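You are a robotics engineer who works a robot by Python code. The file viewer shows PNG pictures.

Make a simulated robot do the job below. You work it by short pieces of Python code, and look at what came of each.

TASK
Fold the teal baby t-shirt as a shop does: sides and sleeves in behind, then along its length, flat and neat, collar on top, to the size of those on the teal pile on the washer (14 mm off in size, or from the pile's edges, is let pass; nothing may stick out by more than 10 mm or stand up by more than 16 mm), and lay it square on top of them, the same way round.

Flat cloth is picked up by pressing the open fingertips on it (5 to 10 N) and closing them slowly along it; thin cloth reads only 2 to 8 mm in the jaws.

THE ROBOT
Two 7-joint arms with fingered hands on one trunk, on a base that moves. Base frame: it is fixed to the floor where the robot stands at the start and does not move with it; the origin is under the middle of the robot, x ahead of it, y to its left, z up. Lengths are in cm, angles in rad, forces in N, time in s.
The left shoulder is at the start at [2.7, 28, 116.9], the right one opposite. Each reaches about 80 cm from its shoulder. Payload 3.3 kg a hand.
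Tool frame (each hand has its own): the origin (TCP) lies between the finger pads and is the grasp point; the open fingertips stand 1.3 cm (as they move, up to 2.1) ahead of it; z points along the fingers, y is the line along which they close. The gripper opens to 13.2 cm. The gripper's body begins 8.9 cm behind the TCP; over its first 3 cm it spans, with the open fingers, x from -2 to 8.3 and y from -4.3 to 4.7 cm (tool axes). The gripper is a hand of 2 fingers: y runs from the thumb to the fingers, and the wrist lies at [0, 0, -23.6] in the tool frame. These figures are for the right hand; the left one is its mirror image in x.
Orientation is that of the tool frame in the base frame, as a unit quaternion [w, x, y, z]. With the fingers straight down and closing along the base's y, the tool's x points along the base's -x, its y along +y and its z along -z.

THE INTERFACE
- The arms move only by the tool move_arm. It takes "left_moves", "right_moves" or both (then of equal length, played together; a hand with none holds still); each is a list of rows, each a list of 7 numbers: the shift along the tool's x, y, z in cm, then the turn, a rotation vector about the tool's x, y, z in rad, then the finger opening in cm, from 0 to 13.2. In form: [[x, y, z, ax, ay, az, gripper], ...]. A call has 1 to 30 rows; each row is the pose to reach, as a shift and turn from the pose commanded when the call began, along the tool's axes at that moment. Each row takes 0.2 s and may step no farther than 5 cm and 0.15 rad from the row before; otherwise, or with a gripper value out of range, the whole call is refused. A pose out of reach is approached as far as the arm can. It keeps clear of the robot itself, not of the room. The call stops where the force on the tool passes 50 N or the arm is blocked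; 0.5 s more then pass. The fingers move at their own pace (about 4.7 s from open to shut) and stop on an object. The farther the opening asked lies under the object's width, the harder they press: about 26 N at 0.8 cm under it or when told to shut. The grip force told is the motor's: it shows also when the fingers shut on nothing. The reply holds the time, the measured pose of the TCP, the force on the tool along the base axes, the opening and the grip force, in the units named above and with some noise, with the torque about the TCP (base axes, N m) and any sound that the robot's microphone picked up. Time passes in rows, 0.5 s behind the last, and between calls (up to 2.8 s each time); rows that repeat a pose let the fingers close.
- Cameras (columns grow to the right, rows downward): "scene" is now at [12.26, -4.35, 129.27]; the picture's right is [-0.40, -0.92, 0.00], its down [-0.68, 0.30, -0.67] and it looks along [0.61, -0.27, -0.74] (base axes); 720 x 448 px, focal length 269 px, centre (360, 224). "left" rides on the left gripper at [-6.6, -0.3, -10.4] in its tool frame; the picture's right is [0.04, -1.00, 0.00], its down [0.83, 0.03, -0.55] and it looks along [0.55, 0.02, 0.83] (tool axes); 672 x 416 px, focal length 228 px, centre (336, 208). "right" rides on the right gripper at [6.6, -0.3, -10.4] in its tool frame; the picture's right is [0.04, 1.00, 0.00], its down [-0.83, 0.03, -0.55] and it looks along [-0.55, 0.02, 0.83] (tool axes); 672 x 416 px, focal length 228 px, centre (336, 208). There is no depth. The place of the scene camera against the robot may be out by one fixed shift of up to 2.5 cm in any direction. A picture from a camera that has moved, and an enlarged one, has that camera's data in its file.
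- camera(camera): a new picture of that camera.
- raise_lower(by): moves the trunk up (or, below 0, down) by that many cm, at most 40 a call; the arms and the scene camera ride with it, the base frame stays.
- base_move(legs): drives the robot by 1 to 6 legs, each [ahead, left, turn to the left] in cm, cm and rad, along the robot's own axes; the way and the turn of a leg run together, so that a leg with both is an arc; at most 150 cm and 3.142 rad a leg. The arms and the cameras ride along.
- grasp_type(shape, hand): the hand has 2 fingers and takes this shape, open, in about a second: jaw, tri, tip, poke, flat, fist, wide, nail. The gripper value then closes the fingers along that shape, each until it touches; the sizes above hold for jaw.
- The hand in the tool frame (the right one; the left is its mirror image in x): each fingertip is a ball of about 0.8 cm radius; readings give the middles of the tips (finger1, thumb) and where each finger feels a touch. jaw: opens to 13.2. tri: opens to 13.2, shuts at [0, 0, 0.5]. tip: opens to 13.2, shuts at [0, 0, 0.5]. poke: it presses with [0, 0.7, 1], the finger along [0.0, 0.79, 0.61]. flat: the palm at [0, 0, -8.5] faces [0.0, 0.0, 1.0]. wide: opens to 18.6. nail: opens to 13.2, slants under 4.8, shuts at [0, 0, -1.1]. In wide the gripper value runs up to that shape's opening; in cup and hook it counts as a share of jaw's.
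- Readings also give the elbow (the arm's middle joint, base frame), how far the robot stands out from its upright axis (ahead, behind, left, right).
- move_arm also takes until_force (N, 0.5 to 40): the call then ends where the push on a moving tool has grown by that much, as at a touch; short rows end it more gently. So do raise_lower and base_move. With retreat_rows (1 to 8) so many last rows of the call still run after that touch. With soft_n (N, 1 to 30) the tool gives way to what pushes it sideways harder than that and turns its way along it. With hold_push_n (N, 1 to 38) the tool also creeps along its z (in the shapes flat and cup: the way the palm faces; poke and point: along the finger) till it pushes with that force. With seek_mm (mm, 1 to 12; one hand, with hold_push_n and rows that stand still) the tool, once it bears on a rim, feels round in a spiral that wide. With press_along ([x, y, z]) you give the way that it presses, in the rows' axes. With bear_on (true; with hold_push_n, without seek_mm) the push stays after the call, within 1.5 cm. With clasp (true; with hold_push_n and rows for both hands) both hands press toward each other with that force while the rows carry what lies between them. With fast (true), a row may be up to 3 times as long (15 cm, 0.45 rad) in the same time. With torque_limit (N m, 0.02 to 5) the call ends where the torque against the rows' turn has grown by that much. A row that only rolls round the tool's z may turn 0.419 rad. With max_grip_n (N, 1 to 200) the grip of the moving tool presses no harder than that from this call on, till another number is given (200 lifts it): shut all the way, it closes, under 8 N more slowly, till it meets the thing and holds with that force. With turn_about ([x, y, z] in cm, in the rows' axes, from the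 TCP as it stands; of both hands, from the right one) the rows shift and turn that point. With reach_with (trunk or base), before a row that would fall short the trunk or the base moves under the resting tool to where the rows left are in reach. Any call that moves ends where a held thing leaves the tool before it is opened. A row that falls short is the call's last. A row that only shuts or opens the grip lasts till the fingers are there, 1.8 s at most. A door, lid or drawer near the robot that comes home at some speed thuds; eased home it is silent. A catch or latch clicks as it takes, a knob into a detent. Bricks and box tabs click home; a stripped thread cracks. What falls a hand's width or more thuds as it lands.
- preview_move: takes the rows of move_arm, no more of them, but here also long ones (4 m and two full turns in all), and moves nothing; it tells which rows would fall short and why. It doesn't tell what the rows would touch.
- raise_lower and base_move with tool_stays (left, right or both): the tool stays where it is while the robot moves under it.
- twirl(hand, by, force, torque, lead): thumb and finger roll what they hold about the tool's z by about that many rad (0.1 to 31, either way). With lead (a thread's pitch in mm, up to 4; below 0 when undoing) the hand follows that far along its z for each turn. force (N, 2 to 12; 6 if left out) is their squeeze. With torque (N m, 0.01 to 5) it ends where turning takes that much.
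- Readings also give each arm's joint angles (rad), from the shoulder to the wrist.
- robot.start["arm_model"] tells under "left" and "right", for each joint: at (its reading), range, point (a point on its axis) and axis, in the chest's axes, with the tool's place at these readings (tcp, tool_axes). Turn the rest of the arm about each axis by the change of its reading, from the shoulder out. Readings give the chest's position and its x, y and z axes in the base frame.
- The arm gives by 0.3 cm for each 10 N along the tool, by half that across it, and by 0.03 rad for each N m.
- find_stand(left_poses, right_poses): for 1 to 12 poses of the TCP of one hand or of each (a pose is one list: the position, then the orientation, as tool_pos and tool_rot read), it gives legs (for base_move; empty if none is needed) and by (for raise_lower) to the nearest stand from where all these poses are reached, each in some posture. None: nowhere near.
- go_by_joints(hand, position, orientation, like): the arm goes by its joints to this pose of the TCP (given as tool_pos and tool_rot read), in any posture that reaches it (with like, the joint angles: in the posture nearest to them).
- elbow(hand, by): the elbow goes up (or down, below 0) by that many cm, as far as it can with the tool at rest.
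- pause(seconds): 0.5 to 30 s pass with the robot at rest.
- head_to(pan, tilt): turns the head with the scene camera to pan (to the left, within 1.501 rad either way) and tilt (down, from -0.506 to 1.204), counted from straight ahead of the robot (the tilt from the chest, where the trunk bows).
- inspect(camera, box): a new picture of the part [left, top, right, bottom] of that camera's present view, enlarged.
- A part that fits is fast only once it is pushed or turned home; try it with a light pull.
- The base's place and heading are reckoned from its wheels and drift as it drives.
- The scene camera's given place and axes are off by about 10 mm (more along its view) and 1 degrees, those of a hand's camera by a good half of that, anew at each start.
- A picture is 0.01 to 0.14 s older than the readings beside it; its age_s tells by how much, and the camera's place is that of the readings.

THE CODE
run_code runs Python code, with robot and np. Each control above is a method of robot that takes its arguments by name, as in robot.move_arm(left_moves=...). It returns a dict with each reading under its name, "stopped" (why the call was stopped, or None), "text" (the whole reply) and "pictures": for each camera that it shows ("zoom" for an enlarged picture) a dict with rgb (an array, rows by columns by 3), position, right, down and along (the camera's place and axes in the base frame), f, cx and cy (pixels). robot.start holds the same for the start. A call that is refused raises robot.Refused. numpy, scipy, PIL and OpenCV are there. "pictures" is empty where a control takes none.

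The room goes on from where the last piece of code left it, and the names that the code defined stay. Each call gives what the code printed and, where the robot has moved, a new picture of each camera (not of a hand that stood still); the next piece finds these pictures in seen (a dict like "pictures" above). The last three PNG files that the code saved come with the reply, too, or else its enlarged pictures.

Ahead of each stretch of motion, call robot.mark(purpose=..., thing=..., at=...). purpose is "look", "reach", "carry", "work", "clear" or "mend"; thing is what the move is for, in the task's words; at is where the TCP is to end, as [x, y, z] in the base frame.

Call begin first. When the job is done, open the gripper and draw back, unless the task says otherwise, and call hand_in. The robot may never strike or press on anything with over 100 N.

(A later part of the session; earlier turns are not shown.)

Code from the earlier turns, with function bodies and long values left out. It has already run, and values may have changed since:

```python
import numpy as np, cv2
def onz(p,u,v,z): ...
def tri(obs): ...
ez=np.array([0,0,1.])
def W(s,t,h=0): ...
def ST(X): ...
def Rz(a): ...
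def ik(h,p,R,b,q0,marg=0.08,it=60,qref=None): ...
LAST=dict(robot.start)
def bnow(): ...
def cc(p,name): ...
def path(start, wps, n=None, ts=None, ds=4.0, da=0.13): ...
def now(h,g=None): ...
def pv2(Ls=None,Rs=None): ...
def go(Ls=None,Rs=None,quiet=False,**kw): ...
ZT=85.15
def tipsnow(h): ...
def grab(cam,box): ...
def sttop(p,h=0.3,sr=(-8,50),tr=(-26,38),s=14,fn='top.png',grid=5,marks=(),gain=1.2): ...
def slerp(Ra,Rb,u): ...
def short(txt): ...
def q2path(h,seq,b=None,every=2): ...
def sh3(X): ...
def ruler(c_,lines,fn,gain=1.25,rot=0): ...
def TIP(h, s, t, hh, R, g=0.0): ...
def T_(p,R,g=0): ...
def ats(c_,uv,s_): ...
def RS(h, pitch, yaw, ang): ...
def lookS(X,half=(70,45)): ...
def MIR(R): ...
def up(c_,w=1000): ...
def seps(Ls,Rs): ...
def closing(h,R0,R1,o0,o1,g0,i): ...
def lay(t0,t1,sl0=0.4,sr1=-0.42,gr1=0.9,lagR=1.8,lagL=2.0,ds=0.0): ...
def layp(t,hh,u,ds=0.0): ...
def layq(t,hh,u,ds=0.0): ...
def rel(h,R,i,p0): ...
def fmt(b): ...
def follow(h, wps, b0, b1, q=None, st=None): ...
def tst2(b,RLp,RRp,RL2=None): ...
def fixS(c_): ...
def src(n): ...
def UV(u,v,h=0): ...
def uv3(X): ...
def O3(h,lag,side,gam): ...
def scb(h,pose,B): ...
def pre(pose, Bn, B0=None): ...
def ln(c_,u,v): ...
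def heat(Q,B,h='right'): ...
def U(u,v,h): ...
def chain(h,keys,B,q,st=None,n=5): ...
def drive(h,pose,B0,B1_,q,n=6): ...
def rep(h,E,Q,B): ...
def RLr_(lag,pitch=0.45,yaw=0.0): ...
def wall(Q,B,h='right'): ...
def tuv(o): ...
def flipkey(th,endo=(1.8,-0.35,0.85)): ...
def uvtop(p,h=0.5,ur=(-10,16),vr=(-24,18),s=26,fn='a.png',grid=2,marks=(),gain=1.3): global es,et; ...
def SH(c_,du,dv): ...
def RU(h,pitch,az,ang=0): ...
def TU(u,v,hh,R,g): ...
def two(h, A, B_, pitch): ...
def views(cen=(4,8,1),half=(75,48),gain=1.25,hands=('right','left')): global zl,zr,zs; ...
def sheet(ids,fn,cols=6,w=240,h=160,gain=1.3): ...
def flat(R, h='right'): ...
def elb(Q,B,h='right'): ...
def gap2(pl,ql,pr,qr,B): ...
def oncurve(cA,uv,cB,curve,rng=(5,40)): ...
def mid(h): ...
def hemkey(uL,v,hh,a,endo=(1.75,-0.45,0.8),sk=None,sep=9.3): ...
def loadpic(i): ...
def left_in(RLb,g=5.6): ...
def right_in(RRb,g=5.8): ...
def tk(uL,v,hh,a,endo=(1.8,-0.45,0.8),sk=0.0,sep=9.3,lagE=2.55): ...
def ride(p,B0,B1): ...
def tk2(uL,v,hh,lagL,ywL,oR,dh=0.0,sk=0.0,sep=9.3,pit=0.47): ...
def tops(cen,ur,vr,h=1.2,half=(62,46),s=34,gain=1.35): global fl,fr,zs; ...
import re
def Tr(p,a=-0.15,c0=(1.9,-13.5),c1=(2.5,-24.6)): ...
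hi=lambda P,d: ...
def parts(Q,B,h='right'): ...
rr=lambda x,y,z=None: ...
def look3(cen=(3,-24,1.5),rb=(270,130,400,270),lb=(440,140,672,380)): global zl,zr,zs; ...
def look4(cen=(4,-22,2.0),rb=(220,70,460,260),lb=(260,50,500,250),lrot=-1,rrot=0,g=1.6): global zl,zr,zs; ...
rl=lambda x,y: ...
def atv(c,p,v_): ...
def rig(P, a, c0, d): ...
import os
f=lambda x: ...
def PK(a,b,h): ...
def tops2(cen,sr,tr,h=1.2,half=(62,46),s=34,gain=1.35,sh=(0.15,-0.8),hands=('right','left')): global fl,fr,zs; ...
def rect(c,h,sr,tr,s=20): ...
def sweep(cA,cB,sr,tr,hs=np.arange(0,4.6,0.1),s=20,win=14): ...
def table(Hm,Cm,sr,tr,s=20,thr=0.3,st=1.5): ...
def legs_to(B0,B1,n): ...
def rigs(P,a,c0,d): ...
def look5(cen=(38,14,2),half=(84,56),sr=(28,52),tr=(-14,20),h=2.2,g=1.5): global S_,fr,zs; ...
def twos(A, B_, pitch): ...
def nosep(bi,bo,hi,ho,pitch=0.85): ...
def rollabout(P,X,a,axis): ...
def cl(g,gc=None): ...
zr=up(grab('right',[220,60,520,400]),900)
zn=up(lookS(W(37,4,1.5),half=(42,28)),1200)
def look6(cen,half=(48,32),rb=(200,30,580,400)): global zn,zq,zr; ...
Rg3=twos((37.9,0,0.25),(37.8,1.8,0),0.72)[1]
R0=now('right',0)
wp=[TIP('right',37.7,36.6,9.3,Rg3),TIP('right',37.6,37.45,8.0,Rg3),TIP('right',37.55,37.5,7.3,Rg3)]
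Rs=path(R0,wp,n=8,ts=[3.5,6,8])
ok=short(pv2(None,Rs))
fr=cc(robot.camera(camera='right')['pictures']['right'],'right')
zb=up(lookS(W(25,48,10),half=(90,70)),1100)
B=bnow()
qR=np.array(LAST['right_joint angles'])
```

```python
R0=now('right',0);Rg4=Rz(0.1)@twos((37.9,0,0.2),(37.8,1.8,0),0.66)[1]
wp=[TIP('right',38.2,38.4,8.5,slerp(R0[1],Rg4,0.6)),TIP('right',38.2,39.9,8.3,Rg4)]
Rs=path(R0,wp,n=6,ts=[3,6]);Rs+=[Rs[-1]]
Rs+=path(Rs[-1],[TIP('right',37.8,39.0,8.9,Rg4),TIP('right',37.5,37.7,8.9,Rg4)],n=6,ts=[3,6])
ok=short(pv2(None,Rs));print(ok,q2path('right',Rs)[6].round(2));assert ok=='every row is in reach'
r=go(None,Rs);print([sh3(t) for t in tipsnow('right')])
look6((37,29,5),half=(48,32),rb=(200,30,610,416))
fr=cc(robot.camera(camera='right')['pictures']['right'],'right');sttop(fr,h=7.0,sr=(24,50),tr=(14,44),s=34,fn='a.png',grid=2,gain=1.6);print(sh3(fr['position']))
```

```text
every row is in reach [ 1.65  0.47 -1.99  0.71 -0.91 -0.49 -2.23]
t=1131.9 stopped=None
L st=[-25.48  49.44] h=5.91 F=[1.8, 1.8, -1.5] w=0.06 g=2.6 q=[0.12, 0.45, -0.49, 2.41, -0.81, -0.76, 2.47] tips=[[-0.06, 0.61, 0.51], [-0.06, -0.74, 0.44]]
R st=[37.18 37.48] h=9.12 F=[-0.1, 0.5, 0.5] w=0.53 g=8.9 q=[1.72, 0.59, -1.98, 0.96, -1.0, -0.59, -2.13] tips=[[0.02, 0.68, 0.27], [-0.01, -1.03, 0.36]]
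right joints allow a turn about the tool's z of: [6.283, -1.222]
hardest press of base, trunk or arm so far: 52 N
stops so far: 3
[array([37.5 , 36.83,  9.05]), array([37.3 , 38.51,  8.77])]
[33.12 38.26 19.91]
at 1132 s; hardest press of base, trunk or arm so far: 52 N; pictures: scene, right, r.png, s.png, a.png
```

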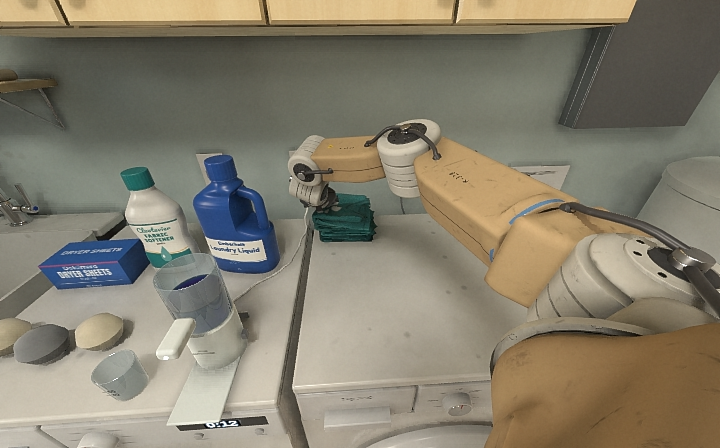

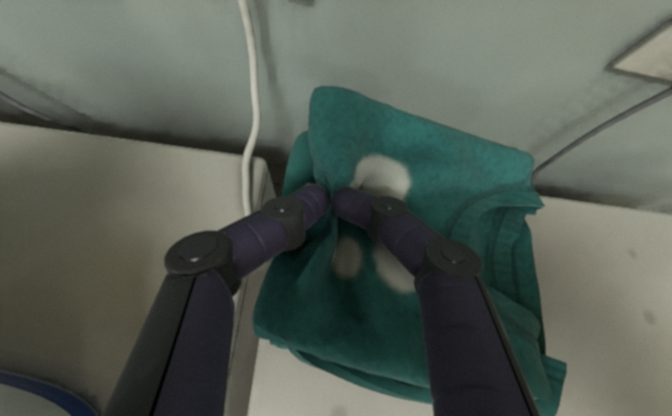

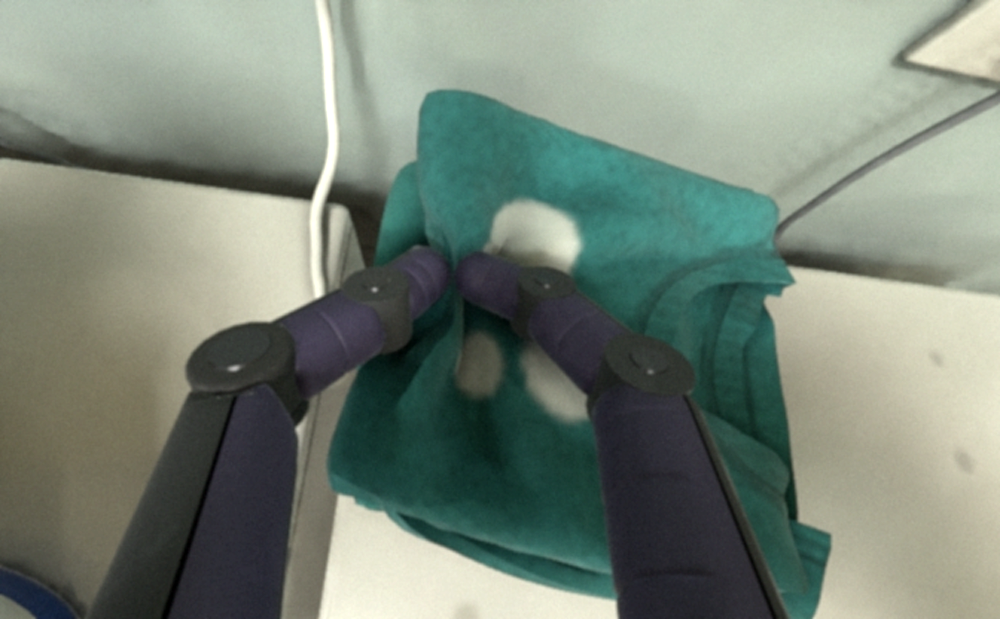

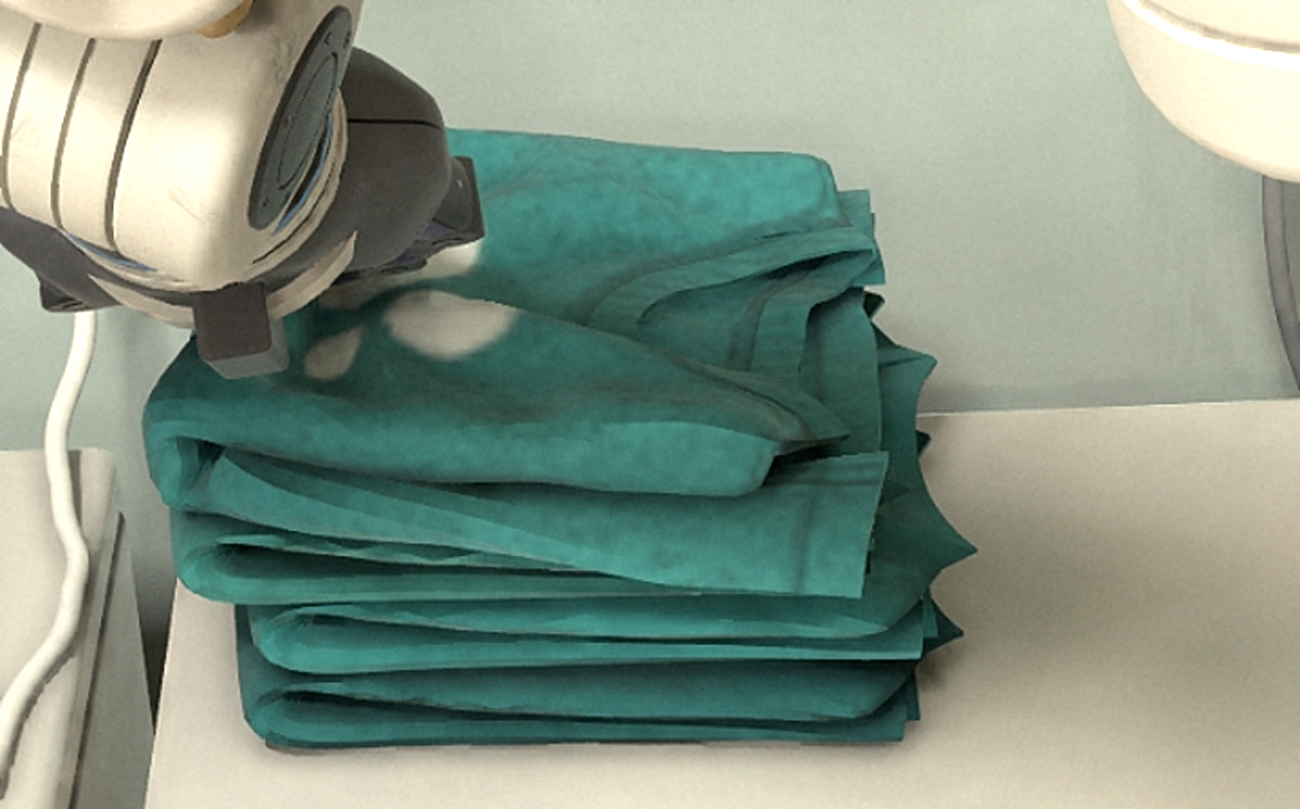

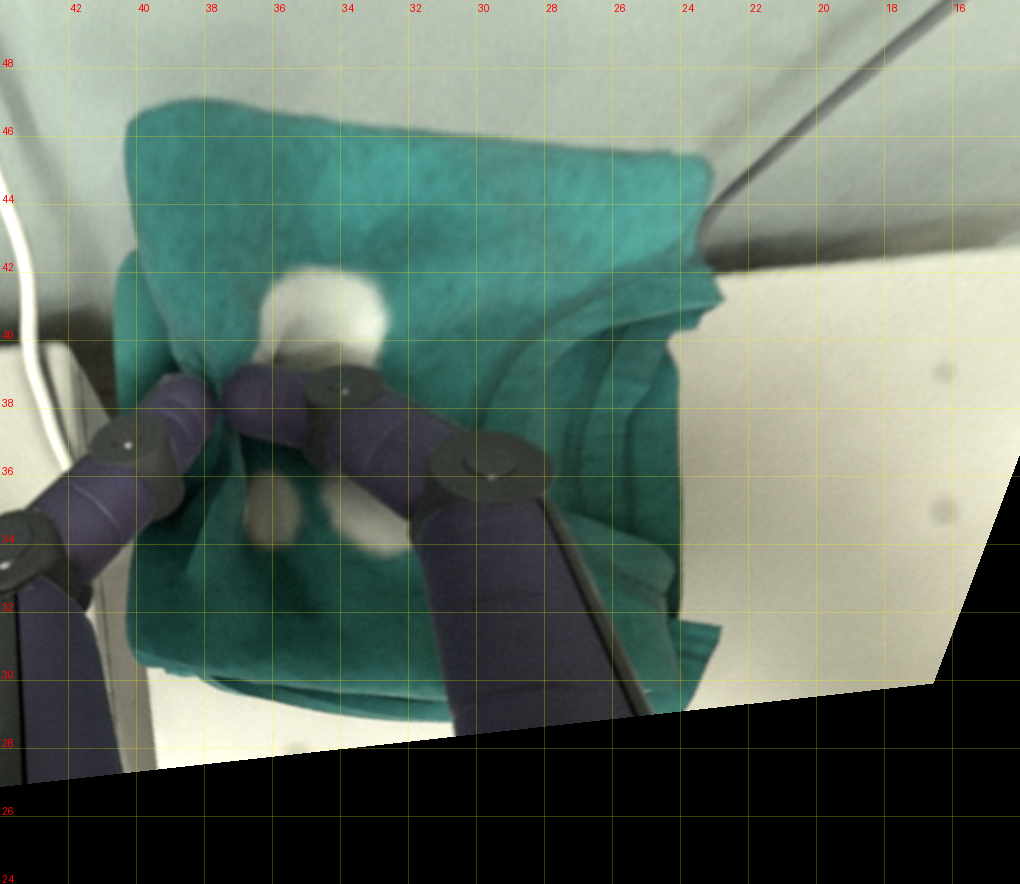

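```python
R0=now('right',0);Rg5=Rz(0.05)@Rg4
Rs=path(R0,[TIP('right',36.3,37.3,8.6,Rg5)],n=5)
r=go(None,Rs);print([sh3(t) for t in tipsnow('right')])
def look7(h=7.0,cen=(37,30,5.5),half=(44,29)):
    global zn,fr
    zn=up(lookS(W(*cen),half=half),1300);ruler(zn,[],'s.png',1.6)
    fr=cc(robot.camera(camera='right')['pictures']['right'],'right');sttop(fr,h=h,sr=(24,50),tr=(16,46),s=34,fn='a.png',grid=2,gain=1.6);print(sh3(fr['position']))
look7(7.5)
```

```text
t=1133.9 stopped=None
L st=[-25.48  49.43] h=5.91 F=[1.7, 2.0, -1.1] w=0.00 g=3.0 q=[0.12, 0.45, -0.49, 2.4, -0.81, -0.76, 2.47] tips=[[-0.06, 0.61, 0.51], [-0.06, -0.74, 0.44]]
R st=[36.18 37.16] h=8.81 F=[0.0, 0.4, 0.6] w=0.53 g=9.1 q=[1.75, 0.66, -2.03, 1.12, -0.96, -0.6, -2.1] tips=[[0.02, 0.68, 0.27], [-0.01, -1.03, 0.36]]
right joints allow a turn about the tool's z of: [6.283, -1.222]
hardest press of base, trunk or arm so far: 52 N
stops so far: 3
[array([36.54, 36.53,  8.73]), array([36.24, 38.19,  8.48])]
[32.1  37.58 19.61]
at 1134 s; hardest press of base, trunk or arm so far: 52 N; pictures: scene, right, s.png, a.png
```

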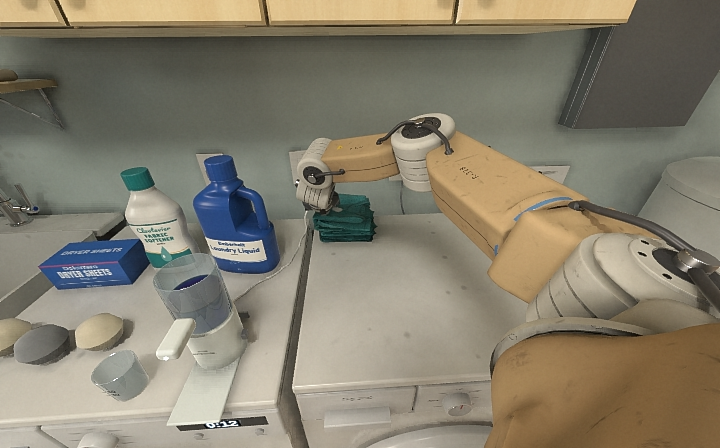

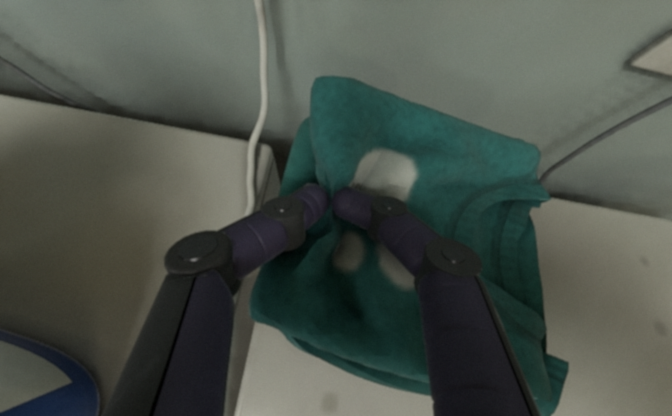

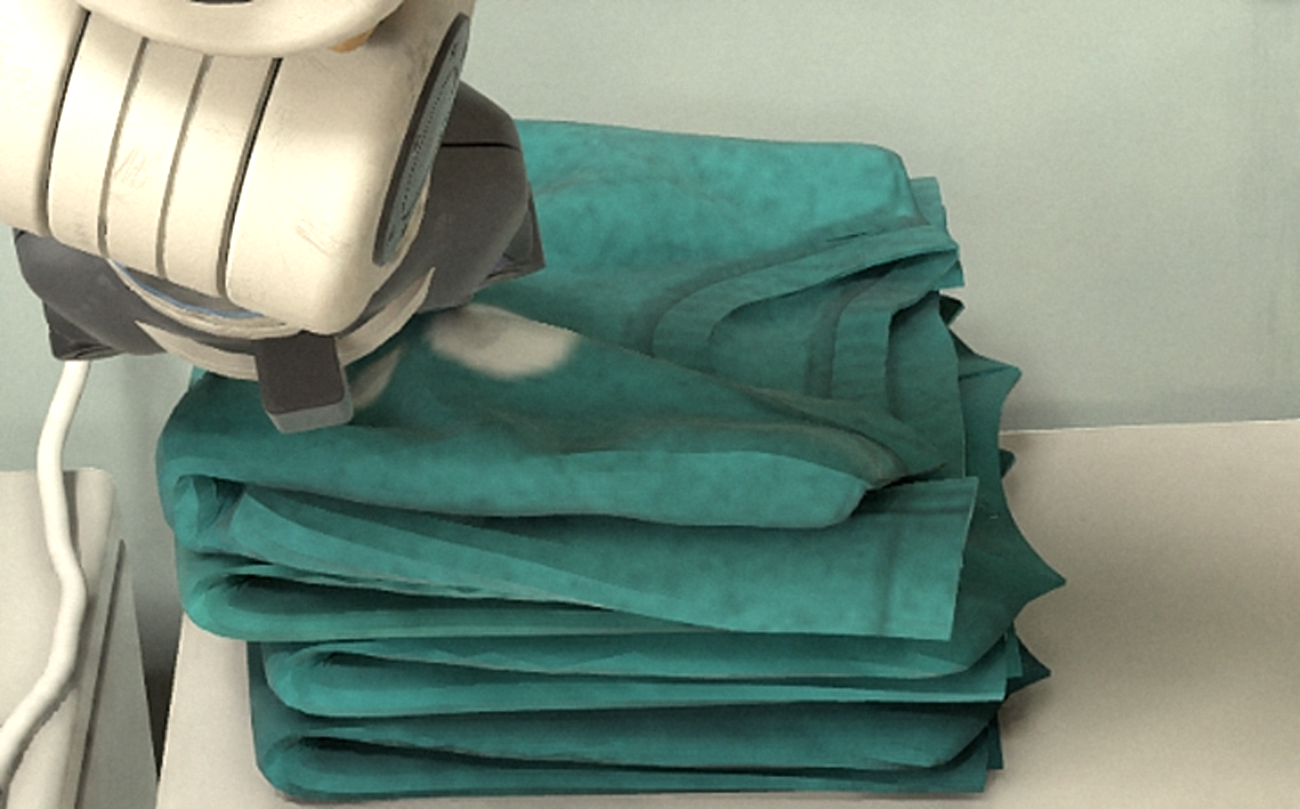

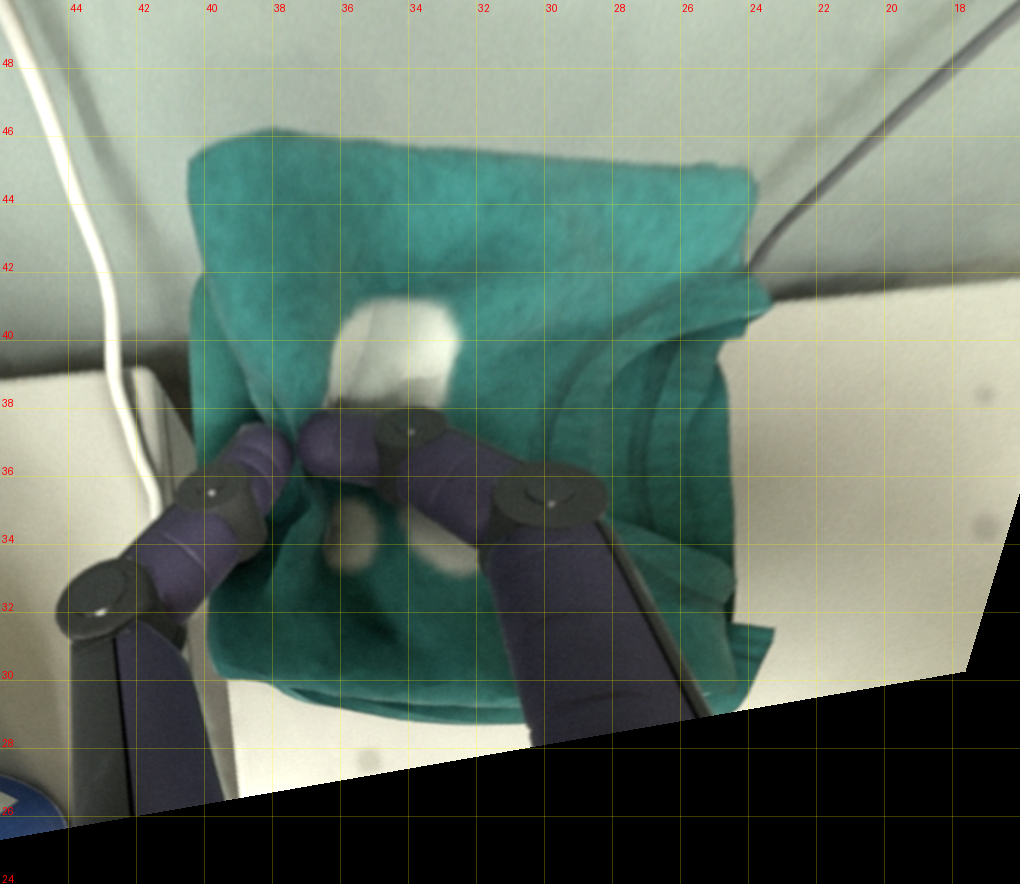

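```python
R0=now('right',0);axr=-R0[1][:,1];Rv=RS('right',0.62,0.1,0)
Rs=[(R0[0]+axr*k+ez*z_,R0[1],g_) for k,z_,g_ in [(0.1,0,1.3),(0.35,0.05,1.8),(0.6,0.15,2.3),(0.85,0.3,2.6),(1.0,0.8,2.6),(1.0,1.9,2.6)]]
Rs+=path(Rs[-1],[T_((34.5,35,13.0),slerp(R0[1],Rv,0.5),2.6),T_((32.5,31,13.0),Rv,2.6)],n=6,ts=[3,6])
ok=short(pv2(None,Rs));print(ok);assert ok=='every row is in reach'
robot.mark(purpose='clear',thing='folded teal baby t-shirt',at=[float(x) for x in Rs[-1][0]])
r=go(None,Rs);print([sh3(t) for t in tipsnow('right')])
look7(7.5)
```

```text
every row is in reach
t=1137.2 stopped=None
L st=[-25.47  49.42] h=5.91 F=[1.6, 1.7, -1.1] w=0.04 g=3.5 q=[0.12, 0.45, -0.49, 2.4, -0.81, -0.75, 2.47] tips=[[-0.04, 0.58, 0.55], [-0.01, -0.66, 0.28]]
R st=[32.16 30.93] h=13.36 F=[0.1, 0.6, 0.7] w=2.77 g=0.0 q=[1.89, 0.88, -1.94, 1.57, -1.3, -0.76, -1.72] tips=[[0.04, 2.13, 0.49], [0.0, -2.17, 0.41]]
right joints allow a turn about the tool's z of: [4.887, -1.396]
hardest press of base, trunk or arm so far: 52 N
stops so far: 3
[array([32.8 , 28.85, 13.11]), array([32.27, 33.12, 13.12])]
[27.92 30.63 24.11]
at 1137 s; hardest press of base, trunk or arm so far: 52 N; pictures: scene, right, s.png, a.png
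```

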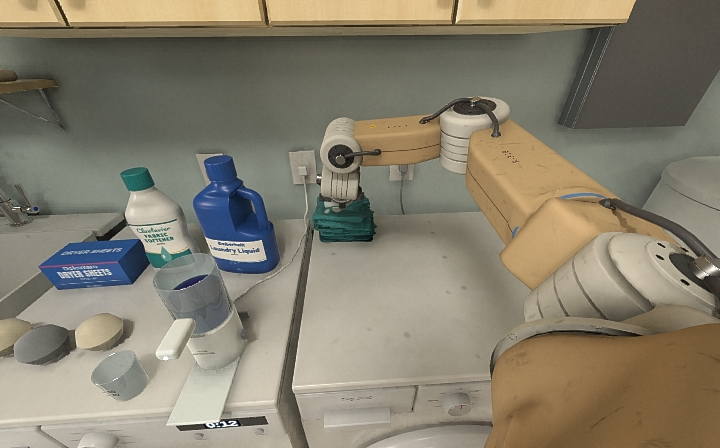

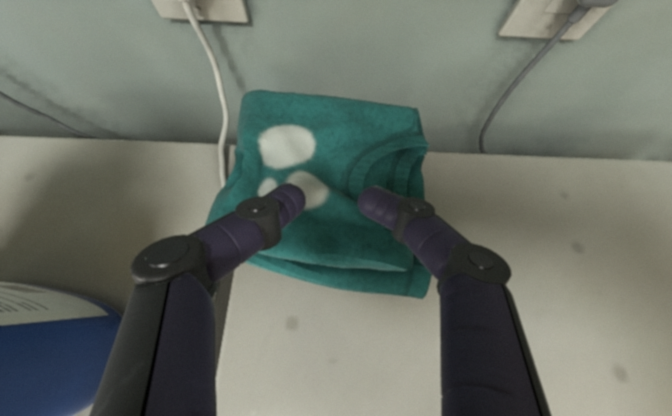

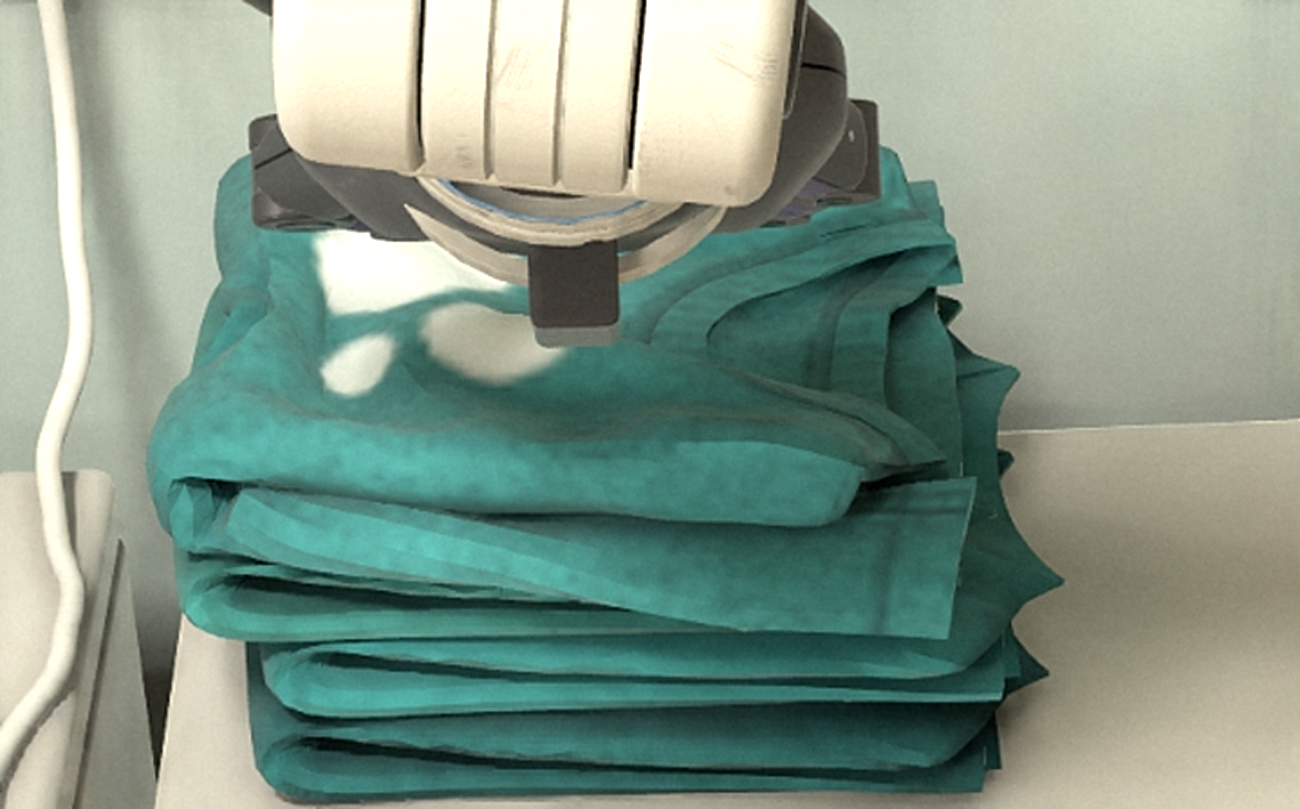

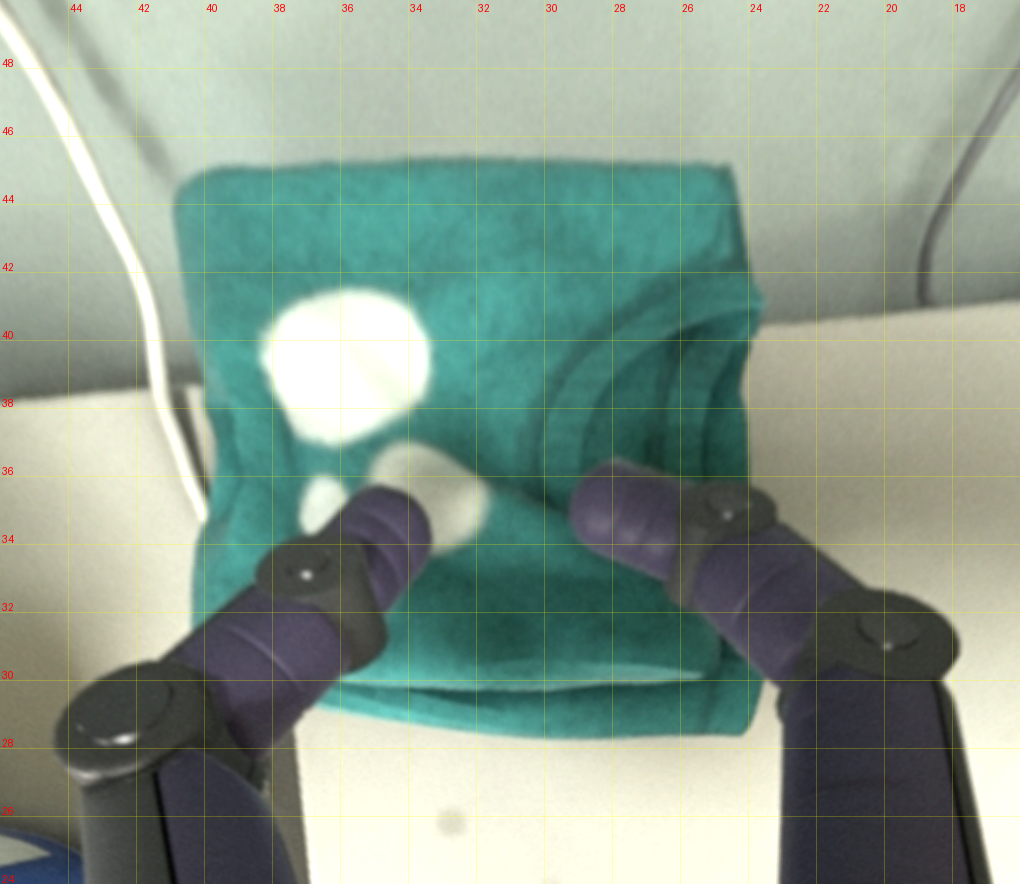

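```python
zr0=grab('right',[190,75,450,310]);zr=up(zr0,1300);ruler(zr,[],'r.png',1.7)
zs0=lookS(W(37,31,6.5),half=(39,26))
sr=(27,47);tr=(21,42)
Hm,Cm=sweep(zr0,zs0,sr,tr,hs=np.arange(4.5,10.6,0.1),win=12);table(Hm,Cm,sr,tr,thr=0.4,st=1.25)
for nm,a,b in [('neckF',(955,243),None)]: pass
```

```text
41.0  39.8  38.5  37.2  36.0  34.8  33.5  32.2  31.0  29.8  28.5  27.2  26.0  24.8  23.5  22.2
 46.0     .     .   7.1   6.7     .     .     .   8.5     .   8.7   9.0     .     .   8.2   6.6   6.4
 45.0     .     .   7.1   8.6     .     .     .   9.1     .   9.5   9.5     .     .   8.8   7.0   6.8
 44.0     .     .     .     .     .     .     .  10.0     .  10.0     .   5.6   5.7   7.2   7.3   7.0
 43.0   7.8     .     .     .     .  10.5     .   7.7     .     .   5.6   5.7   5.7  10.5   7.5   7.1
 42.0   7.8   9.7     .     .   7.0   8.6     .   7.7     .     .   5.7   5.7   7.6  10.4   7.7     .
 41.0     .  10.0  10.0   6.9   7.0     .     .     .     .   5.6   7.4   7.4   7.5  10.5   9.8     .
 40.0     .     .  10.2   7.6     .     .     .     .     .     .   7.5   7.2   7.2  10.5   6.3   6.3
 39.0     .     .  10.3   8.3     .     .   4.6   4.7   8.6   7.6   7.4   7.2   7.0   7.1     .   6.6
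 38.0   6.2   6.3     .   8.8   8.2   8.4     .     .  10.0   7.6   7.5   6.7   6.7     .     .   4.5
 37.0     .   6.5   6.4   8.1   8.3   8.5     .     .  10.1  10.1  10.1   6.2   6.7     .   4.8   4.7
 36.0   4.8  10.3   6.5   8.1   8.2   8.5   8.4   8.4     .  10.2  10.2     .     .     .     .     .
 35.0   5.2  10.0     .   7.9   7.0   7.1   4.5     .     .   4.5     .     .     .     .     .   8.8
 34.0   6.3  10.0   8.7     .   9.8   9.6     .   8.4   8.4   4.6   4.7     .     .     .     .   9.0
 33.0   7.0  10.2  10.5   9.6   9.9     .   8.3   8.4   8.3   8.4   8.4     .     .     .     .   9.1
 32.0     .  10.5  10.5   6.5     .  10.2     .   8.4   8.3   8.6   8.4   5.8     .     .     .     .
 31.0     .     .     .     .     .   5.7   6.5   8.8   8.8   8.8   8.8   4.5     .     .     .     .
 30.0   5.7   5.8   8.7     .     .   5.3   7.8   5.3   7.6   7.5   7.3   7.2     .     .     .     .
 29.0   5.8     .     .   5.3   5.3   5.4   7.8   7.6   5.2   5.1  10.2   6.2   5.1   5.1   7.8  10.0
 28.0     .     .     .     .   8.0   7.9   7.8   9.7   5.2   8.0   8.9  10.1   6.3   5.2     .     .
at 1137 s; hardest press of base, trunk or arm so far: 52 N; pictures: r.png
```

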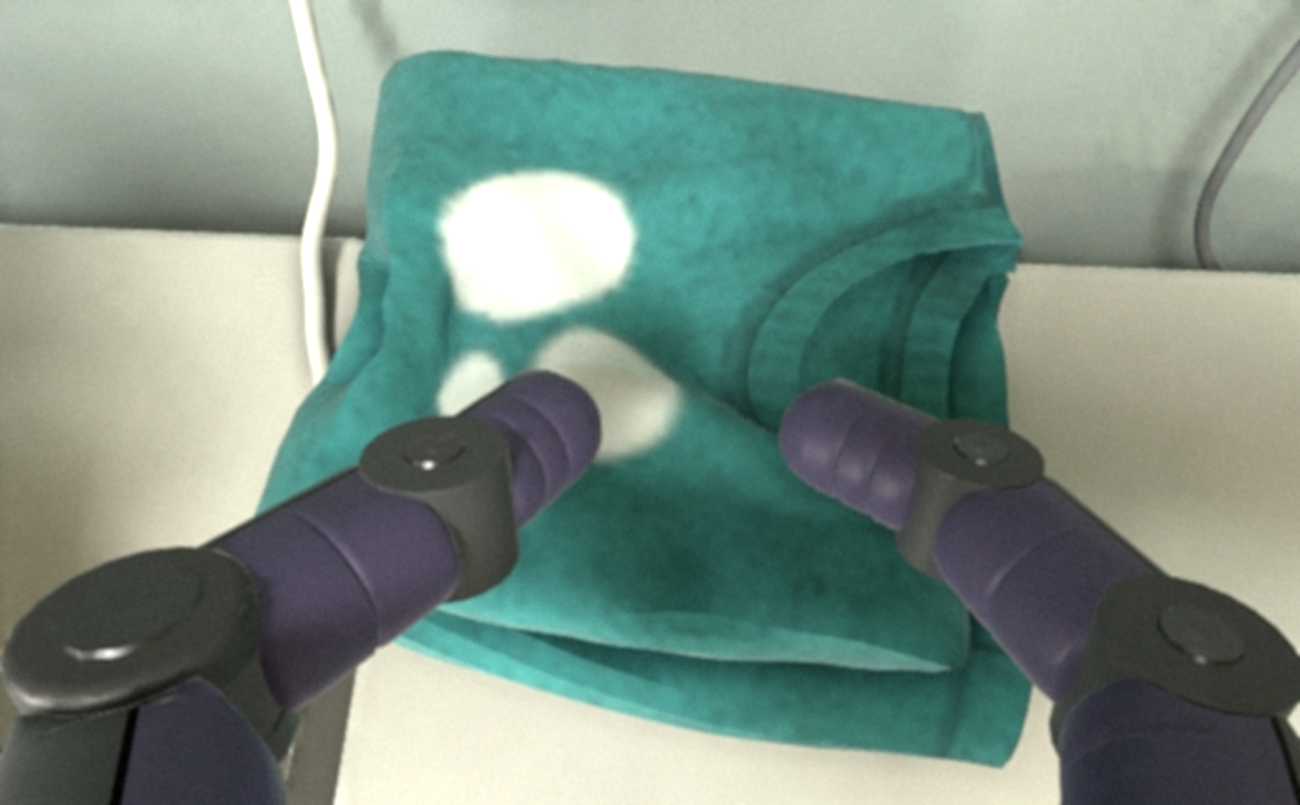

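```python
for nm,a,b in [('hemF',(935,181),(984,114)),('shF',(888,149),(962,110)),('neckF',(955,241),(1023,243)),('flapF corner',(962,283),(1013,270)),('hemN',(949,637),(1003,766)),('shN',(835,521),(955,668)),('foldF',(232,160),(402,60)),('dent',(222,283),(360,258))]:
    X,e=tri([(zn,*a),(zr,*b)]);print(nm,sh3(X),e.round(2))
print([ats(zn,(975,478),s_).tolist() for s_ in (31,31.6,32.2)],[ats(zn,(946,460),s_).tolist() for s_ in (32.5,33.5)])
print([ats(zn,uv,28.4).tolist() for uv in [(750,630),(600,603),(400,575)]],ats(zn,(185,550),30))
zz=up(lookS(W(34,26,6.5),half=(20,16)),1200);ruler(zz,[],'s.png',1.7)
zy=up(lookS(W(34,37,6.5),half=(20,16)),1200);ruler(zy,[],'a.png',1.7)
```

```text
hemF [46.08 24.2   6.54] [0.06 0.06]
shF [44.58 25.3   8.09] [0. 0.]
neckF [40.76 23.66  7.8 ] [0.04 0.04]
flapF corner [40.67 23.5   6.78] [0.03 0.03]
hemN [28.39 23.52  5.64] [0.09 0.09]
shN [30.04 25.53  7.42] [0.41 0.41]
foldF [44.37 40.51  7.73] [0.04 0.04]
dent [37.7  39.53  8.22] [0.03 0.03]
[[31.0, 23.13, 7.67], [31.6, 23.13, 7.3], [32.2, 23.14, 6.92]] [[32.5, 23.74, 7.16], [33.5, 23.75, 6.54]]
[[28.4, 27.53, 5.68], [28.4, 30.48, 6.27], [28.4, 34.41, 6.87]] [30.   39.05  6.33]
at 1137 s; hardest press of base, trunk or arm so far: 52 N; pictures: s.png, a.png
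```

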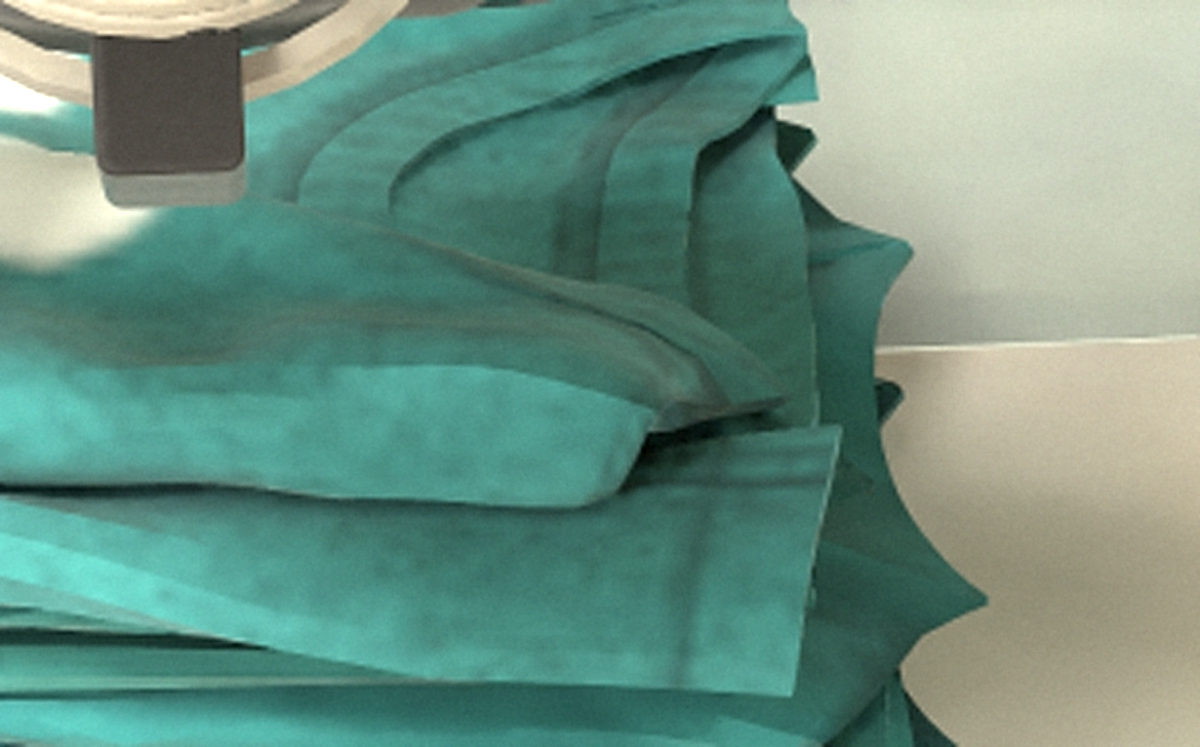

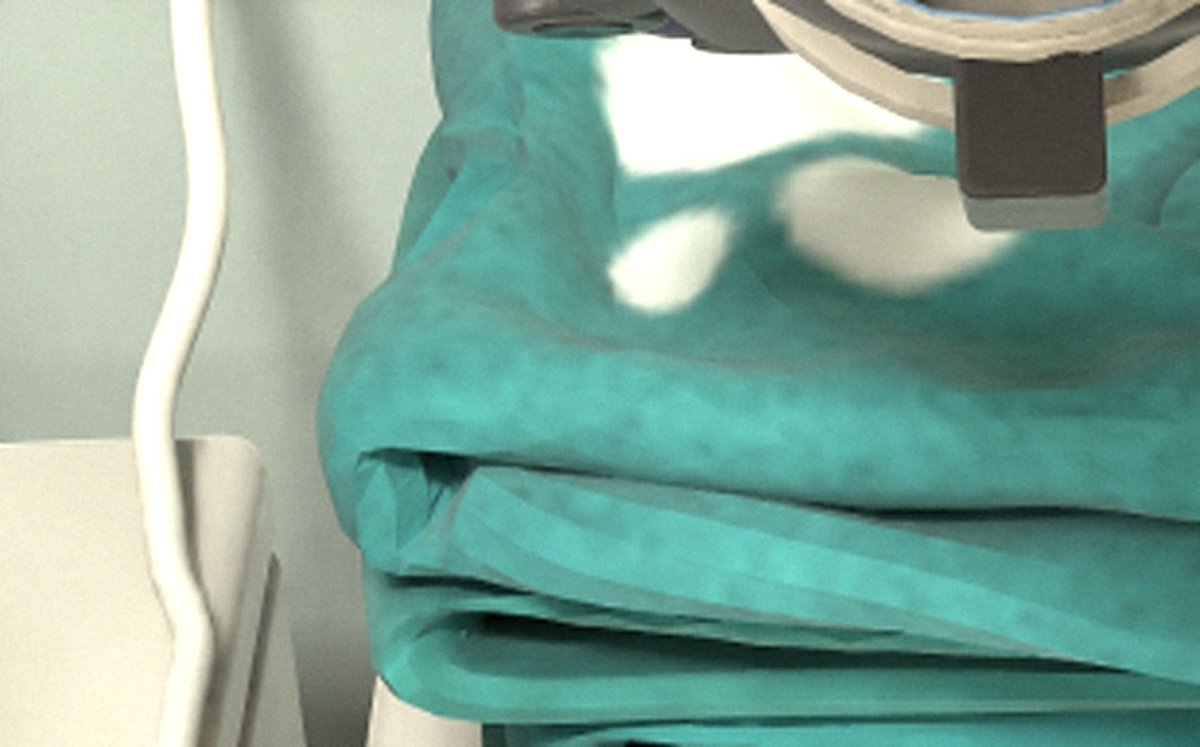

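```python
fs=sorted([(int(x.split('_')[0]),x) for x in os.listdir('pics') if x.endswith('.png')]);idx=dict(fs);print(len(fs),fs[-1])
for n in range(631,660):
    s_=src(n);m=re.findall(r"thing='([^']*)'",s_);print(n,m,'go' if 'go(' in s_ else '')
z_=[k for k,x in fs if 'zoom' in x];print(z_[-170:])
```

```text
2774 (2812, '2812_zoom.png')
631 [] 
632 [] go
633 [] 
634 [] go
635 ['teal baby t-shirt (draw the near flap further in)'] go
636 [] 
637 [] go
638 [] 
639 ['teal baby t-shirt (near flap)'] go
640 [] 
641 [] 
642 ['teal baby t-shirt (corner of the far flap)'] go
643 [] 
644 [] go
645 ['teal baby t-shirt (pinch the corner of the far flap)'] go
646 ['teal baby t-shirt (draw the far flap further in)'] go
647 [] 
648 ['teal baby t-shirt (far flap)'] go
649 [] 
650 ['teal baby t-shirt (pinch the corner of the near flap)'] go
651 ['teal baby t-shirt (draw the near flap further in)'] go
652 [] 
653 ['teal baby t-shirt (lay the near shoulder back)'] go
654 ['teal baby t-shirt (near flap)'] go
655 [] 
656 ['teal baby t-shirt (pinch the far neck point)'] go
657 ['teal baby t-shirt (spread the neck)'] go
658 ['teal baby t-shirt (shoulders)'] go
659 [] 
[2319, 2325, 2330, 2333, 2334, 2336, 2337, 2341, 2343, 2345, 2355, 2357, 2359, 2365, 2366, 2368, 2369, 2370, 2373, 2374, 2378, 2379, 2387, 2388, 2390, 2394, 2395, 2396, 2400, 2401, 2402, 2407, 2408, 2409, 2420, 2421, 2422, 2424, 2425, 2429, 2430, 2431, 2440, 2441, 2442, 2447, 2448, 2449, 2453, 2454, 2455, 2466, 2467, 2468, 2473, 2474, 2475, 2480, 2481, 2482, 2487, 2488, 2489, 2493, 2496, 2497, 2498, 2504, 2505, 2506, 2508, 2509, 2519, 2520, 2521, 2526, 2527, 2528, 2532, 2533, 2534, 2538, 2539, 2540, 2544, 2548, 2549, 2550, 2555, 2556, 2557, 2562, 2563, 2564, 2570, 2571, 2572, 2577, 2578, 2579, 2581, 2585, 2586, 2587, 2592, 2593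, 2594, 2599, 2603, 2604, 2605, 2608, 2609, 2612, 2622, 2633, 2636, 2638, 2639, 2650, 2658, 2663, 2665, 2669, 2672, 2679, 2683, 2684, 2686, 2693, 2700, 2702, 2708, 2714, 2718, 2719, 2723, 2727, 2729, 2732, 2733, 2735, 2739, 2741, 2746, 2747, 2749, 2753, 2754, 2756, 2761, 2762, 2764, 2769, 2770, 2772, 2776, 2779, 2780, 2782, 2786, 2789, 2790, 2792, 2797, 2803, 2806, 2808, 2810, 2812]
at 1137 s; hardest press of base, trunk or arm so far: 52 N; pictures: none, as the robot has not moved
```

```python
a=[k for k in z_ if 2440<=k<=2498];b=[k for k in z_ if 2548<=k<=2639]
sheet(a[:24],'a.png',cols=6,w=280,h=210,gain=1.5);sheet(b[:30],'b.png',cols=6,w=280,h=210,gain=1.5)
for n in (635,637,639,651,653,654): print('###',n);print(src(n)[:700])
```

```text
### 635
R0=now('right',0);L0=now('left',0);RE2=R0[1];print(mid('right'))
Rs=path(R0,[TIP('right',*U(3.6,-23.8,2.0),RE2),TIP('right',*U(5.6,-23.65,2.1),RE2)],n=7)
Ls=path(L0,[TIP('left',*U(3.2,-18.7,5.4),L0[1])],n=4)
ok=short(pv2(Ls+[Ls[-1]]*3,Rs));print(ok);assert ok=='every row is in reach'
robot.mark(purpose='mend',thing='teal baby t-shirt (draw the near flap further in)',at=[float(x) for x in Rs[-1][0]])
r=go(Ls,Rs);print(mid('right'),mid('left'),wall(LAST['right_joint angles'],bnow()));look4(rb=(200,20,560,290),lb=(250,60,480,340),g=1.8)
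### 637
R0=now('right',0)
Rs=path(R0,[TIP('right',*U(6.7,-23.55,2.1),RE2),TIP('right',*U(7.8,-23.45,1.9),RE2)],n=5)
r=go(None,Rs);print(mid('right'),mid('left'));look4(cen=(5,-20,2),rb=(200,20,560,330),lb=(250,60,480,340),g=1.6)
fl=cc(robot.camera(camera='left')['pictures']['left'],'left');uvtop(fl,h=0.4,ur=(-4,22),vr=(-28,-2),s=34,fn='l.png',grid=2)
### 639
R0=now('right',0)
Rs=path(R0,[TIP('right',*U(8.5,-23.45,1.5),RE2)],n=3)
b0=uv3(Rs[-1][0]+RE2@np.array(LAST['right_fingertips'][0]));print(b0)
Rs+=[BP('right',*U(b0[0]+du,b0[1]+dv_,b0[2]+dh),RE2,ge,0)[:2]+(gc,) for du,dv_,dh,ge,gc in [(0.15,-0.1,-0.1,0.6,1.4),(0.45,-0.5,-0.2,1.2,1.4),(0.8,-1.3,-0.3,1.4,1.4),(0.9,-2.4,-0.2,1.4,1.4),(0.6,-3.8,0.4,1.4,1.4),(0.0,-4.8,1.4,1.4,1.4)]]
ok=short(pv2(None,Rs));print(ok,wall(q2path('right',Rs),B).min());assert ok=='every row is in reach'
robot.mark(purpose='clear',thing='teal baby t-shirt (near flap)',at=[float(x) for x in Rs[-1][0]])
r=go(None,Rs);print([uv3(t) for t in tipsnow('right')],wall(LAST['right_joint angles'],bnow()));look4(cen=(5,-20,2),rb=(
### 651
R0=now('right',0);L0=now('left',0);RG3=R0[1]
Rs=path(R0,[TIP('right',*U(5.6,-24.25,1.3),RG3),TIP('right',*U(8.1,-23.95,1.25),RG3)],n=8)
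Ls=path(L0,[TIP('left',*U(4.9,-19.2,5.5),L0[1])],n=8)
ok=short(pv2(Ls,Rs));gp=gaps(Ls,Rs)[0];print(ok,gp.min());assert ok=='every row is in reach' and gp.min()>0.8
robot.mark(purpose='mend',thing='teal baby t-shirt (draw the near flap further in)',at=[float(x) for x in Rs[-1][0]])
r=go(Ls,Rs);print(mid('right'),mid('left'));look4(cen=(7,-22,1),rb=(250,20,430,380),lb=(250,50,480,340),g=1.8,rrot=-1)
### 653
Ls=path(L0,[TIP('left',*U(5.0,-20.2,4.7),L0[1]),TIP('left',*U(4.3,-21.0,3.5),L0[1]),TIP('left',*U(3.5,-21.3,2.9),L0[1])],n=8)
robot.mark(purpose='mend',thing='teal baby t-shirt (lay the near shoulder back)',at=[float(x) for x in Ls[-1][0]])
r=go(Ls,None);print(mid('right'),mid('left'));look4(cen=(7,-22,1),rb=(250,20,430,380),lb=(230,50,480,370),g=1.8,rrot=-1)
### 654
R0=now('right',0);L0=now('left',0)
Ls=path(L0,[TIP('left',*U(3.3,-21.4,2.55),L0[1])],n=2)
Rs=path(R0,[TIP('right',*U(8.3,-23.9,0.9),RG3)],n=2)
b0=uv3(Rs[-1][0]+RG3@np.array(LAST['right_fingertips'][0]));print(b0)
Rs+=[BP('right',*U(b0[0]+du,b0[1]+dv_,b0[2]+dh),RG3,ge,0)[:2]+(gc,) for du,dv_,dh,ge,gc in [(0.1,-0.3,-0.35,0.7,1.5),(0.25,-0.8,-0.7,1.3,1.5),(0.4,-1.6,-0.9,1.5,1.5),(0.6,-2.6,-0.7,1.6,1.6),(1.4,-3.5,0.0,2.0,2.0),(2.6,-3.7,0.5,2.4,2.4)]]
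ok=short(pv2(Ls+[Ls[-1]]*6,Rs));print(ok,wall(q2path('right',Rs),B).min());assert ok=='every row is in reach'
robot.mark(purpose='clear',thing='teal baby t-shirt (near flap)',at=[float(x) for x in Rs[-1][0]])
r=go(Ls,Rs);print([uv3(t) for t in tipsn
at 1137 s; hardest press of base, trunk or arm so far: 52 N; pictures: a.png, b.png
```

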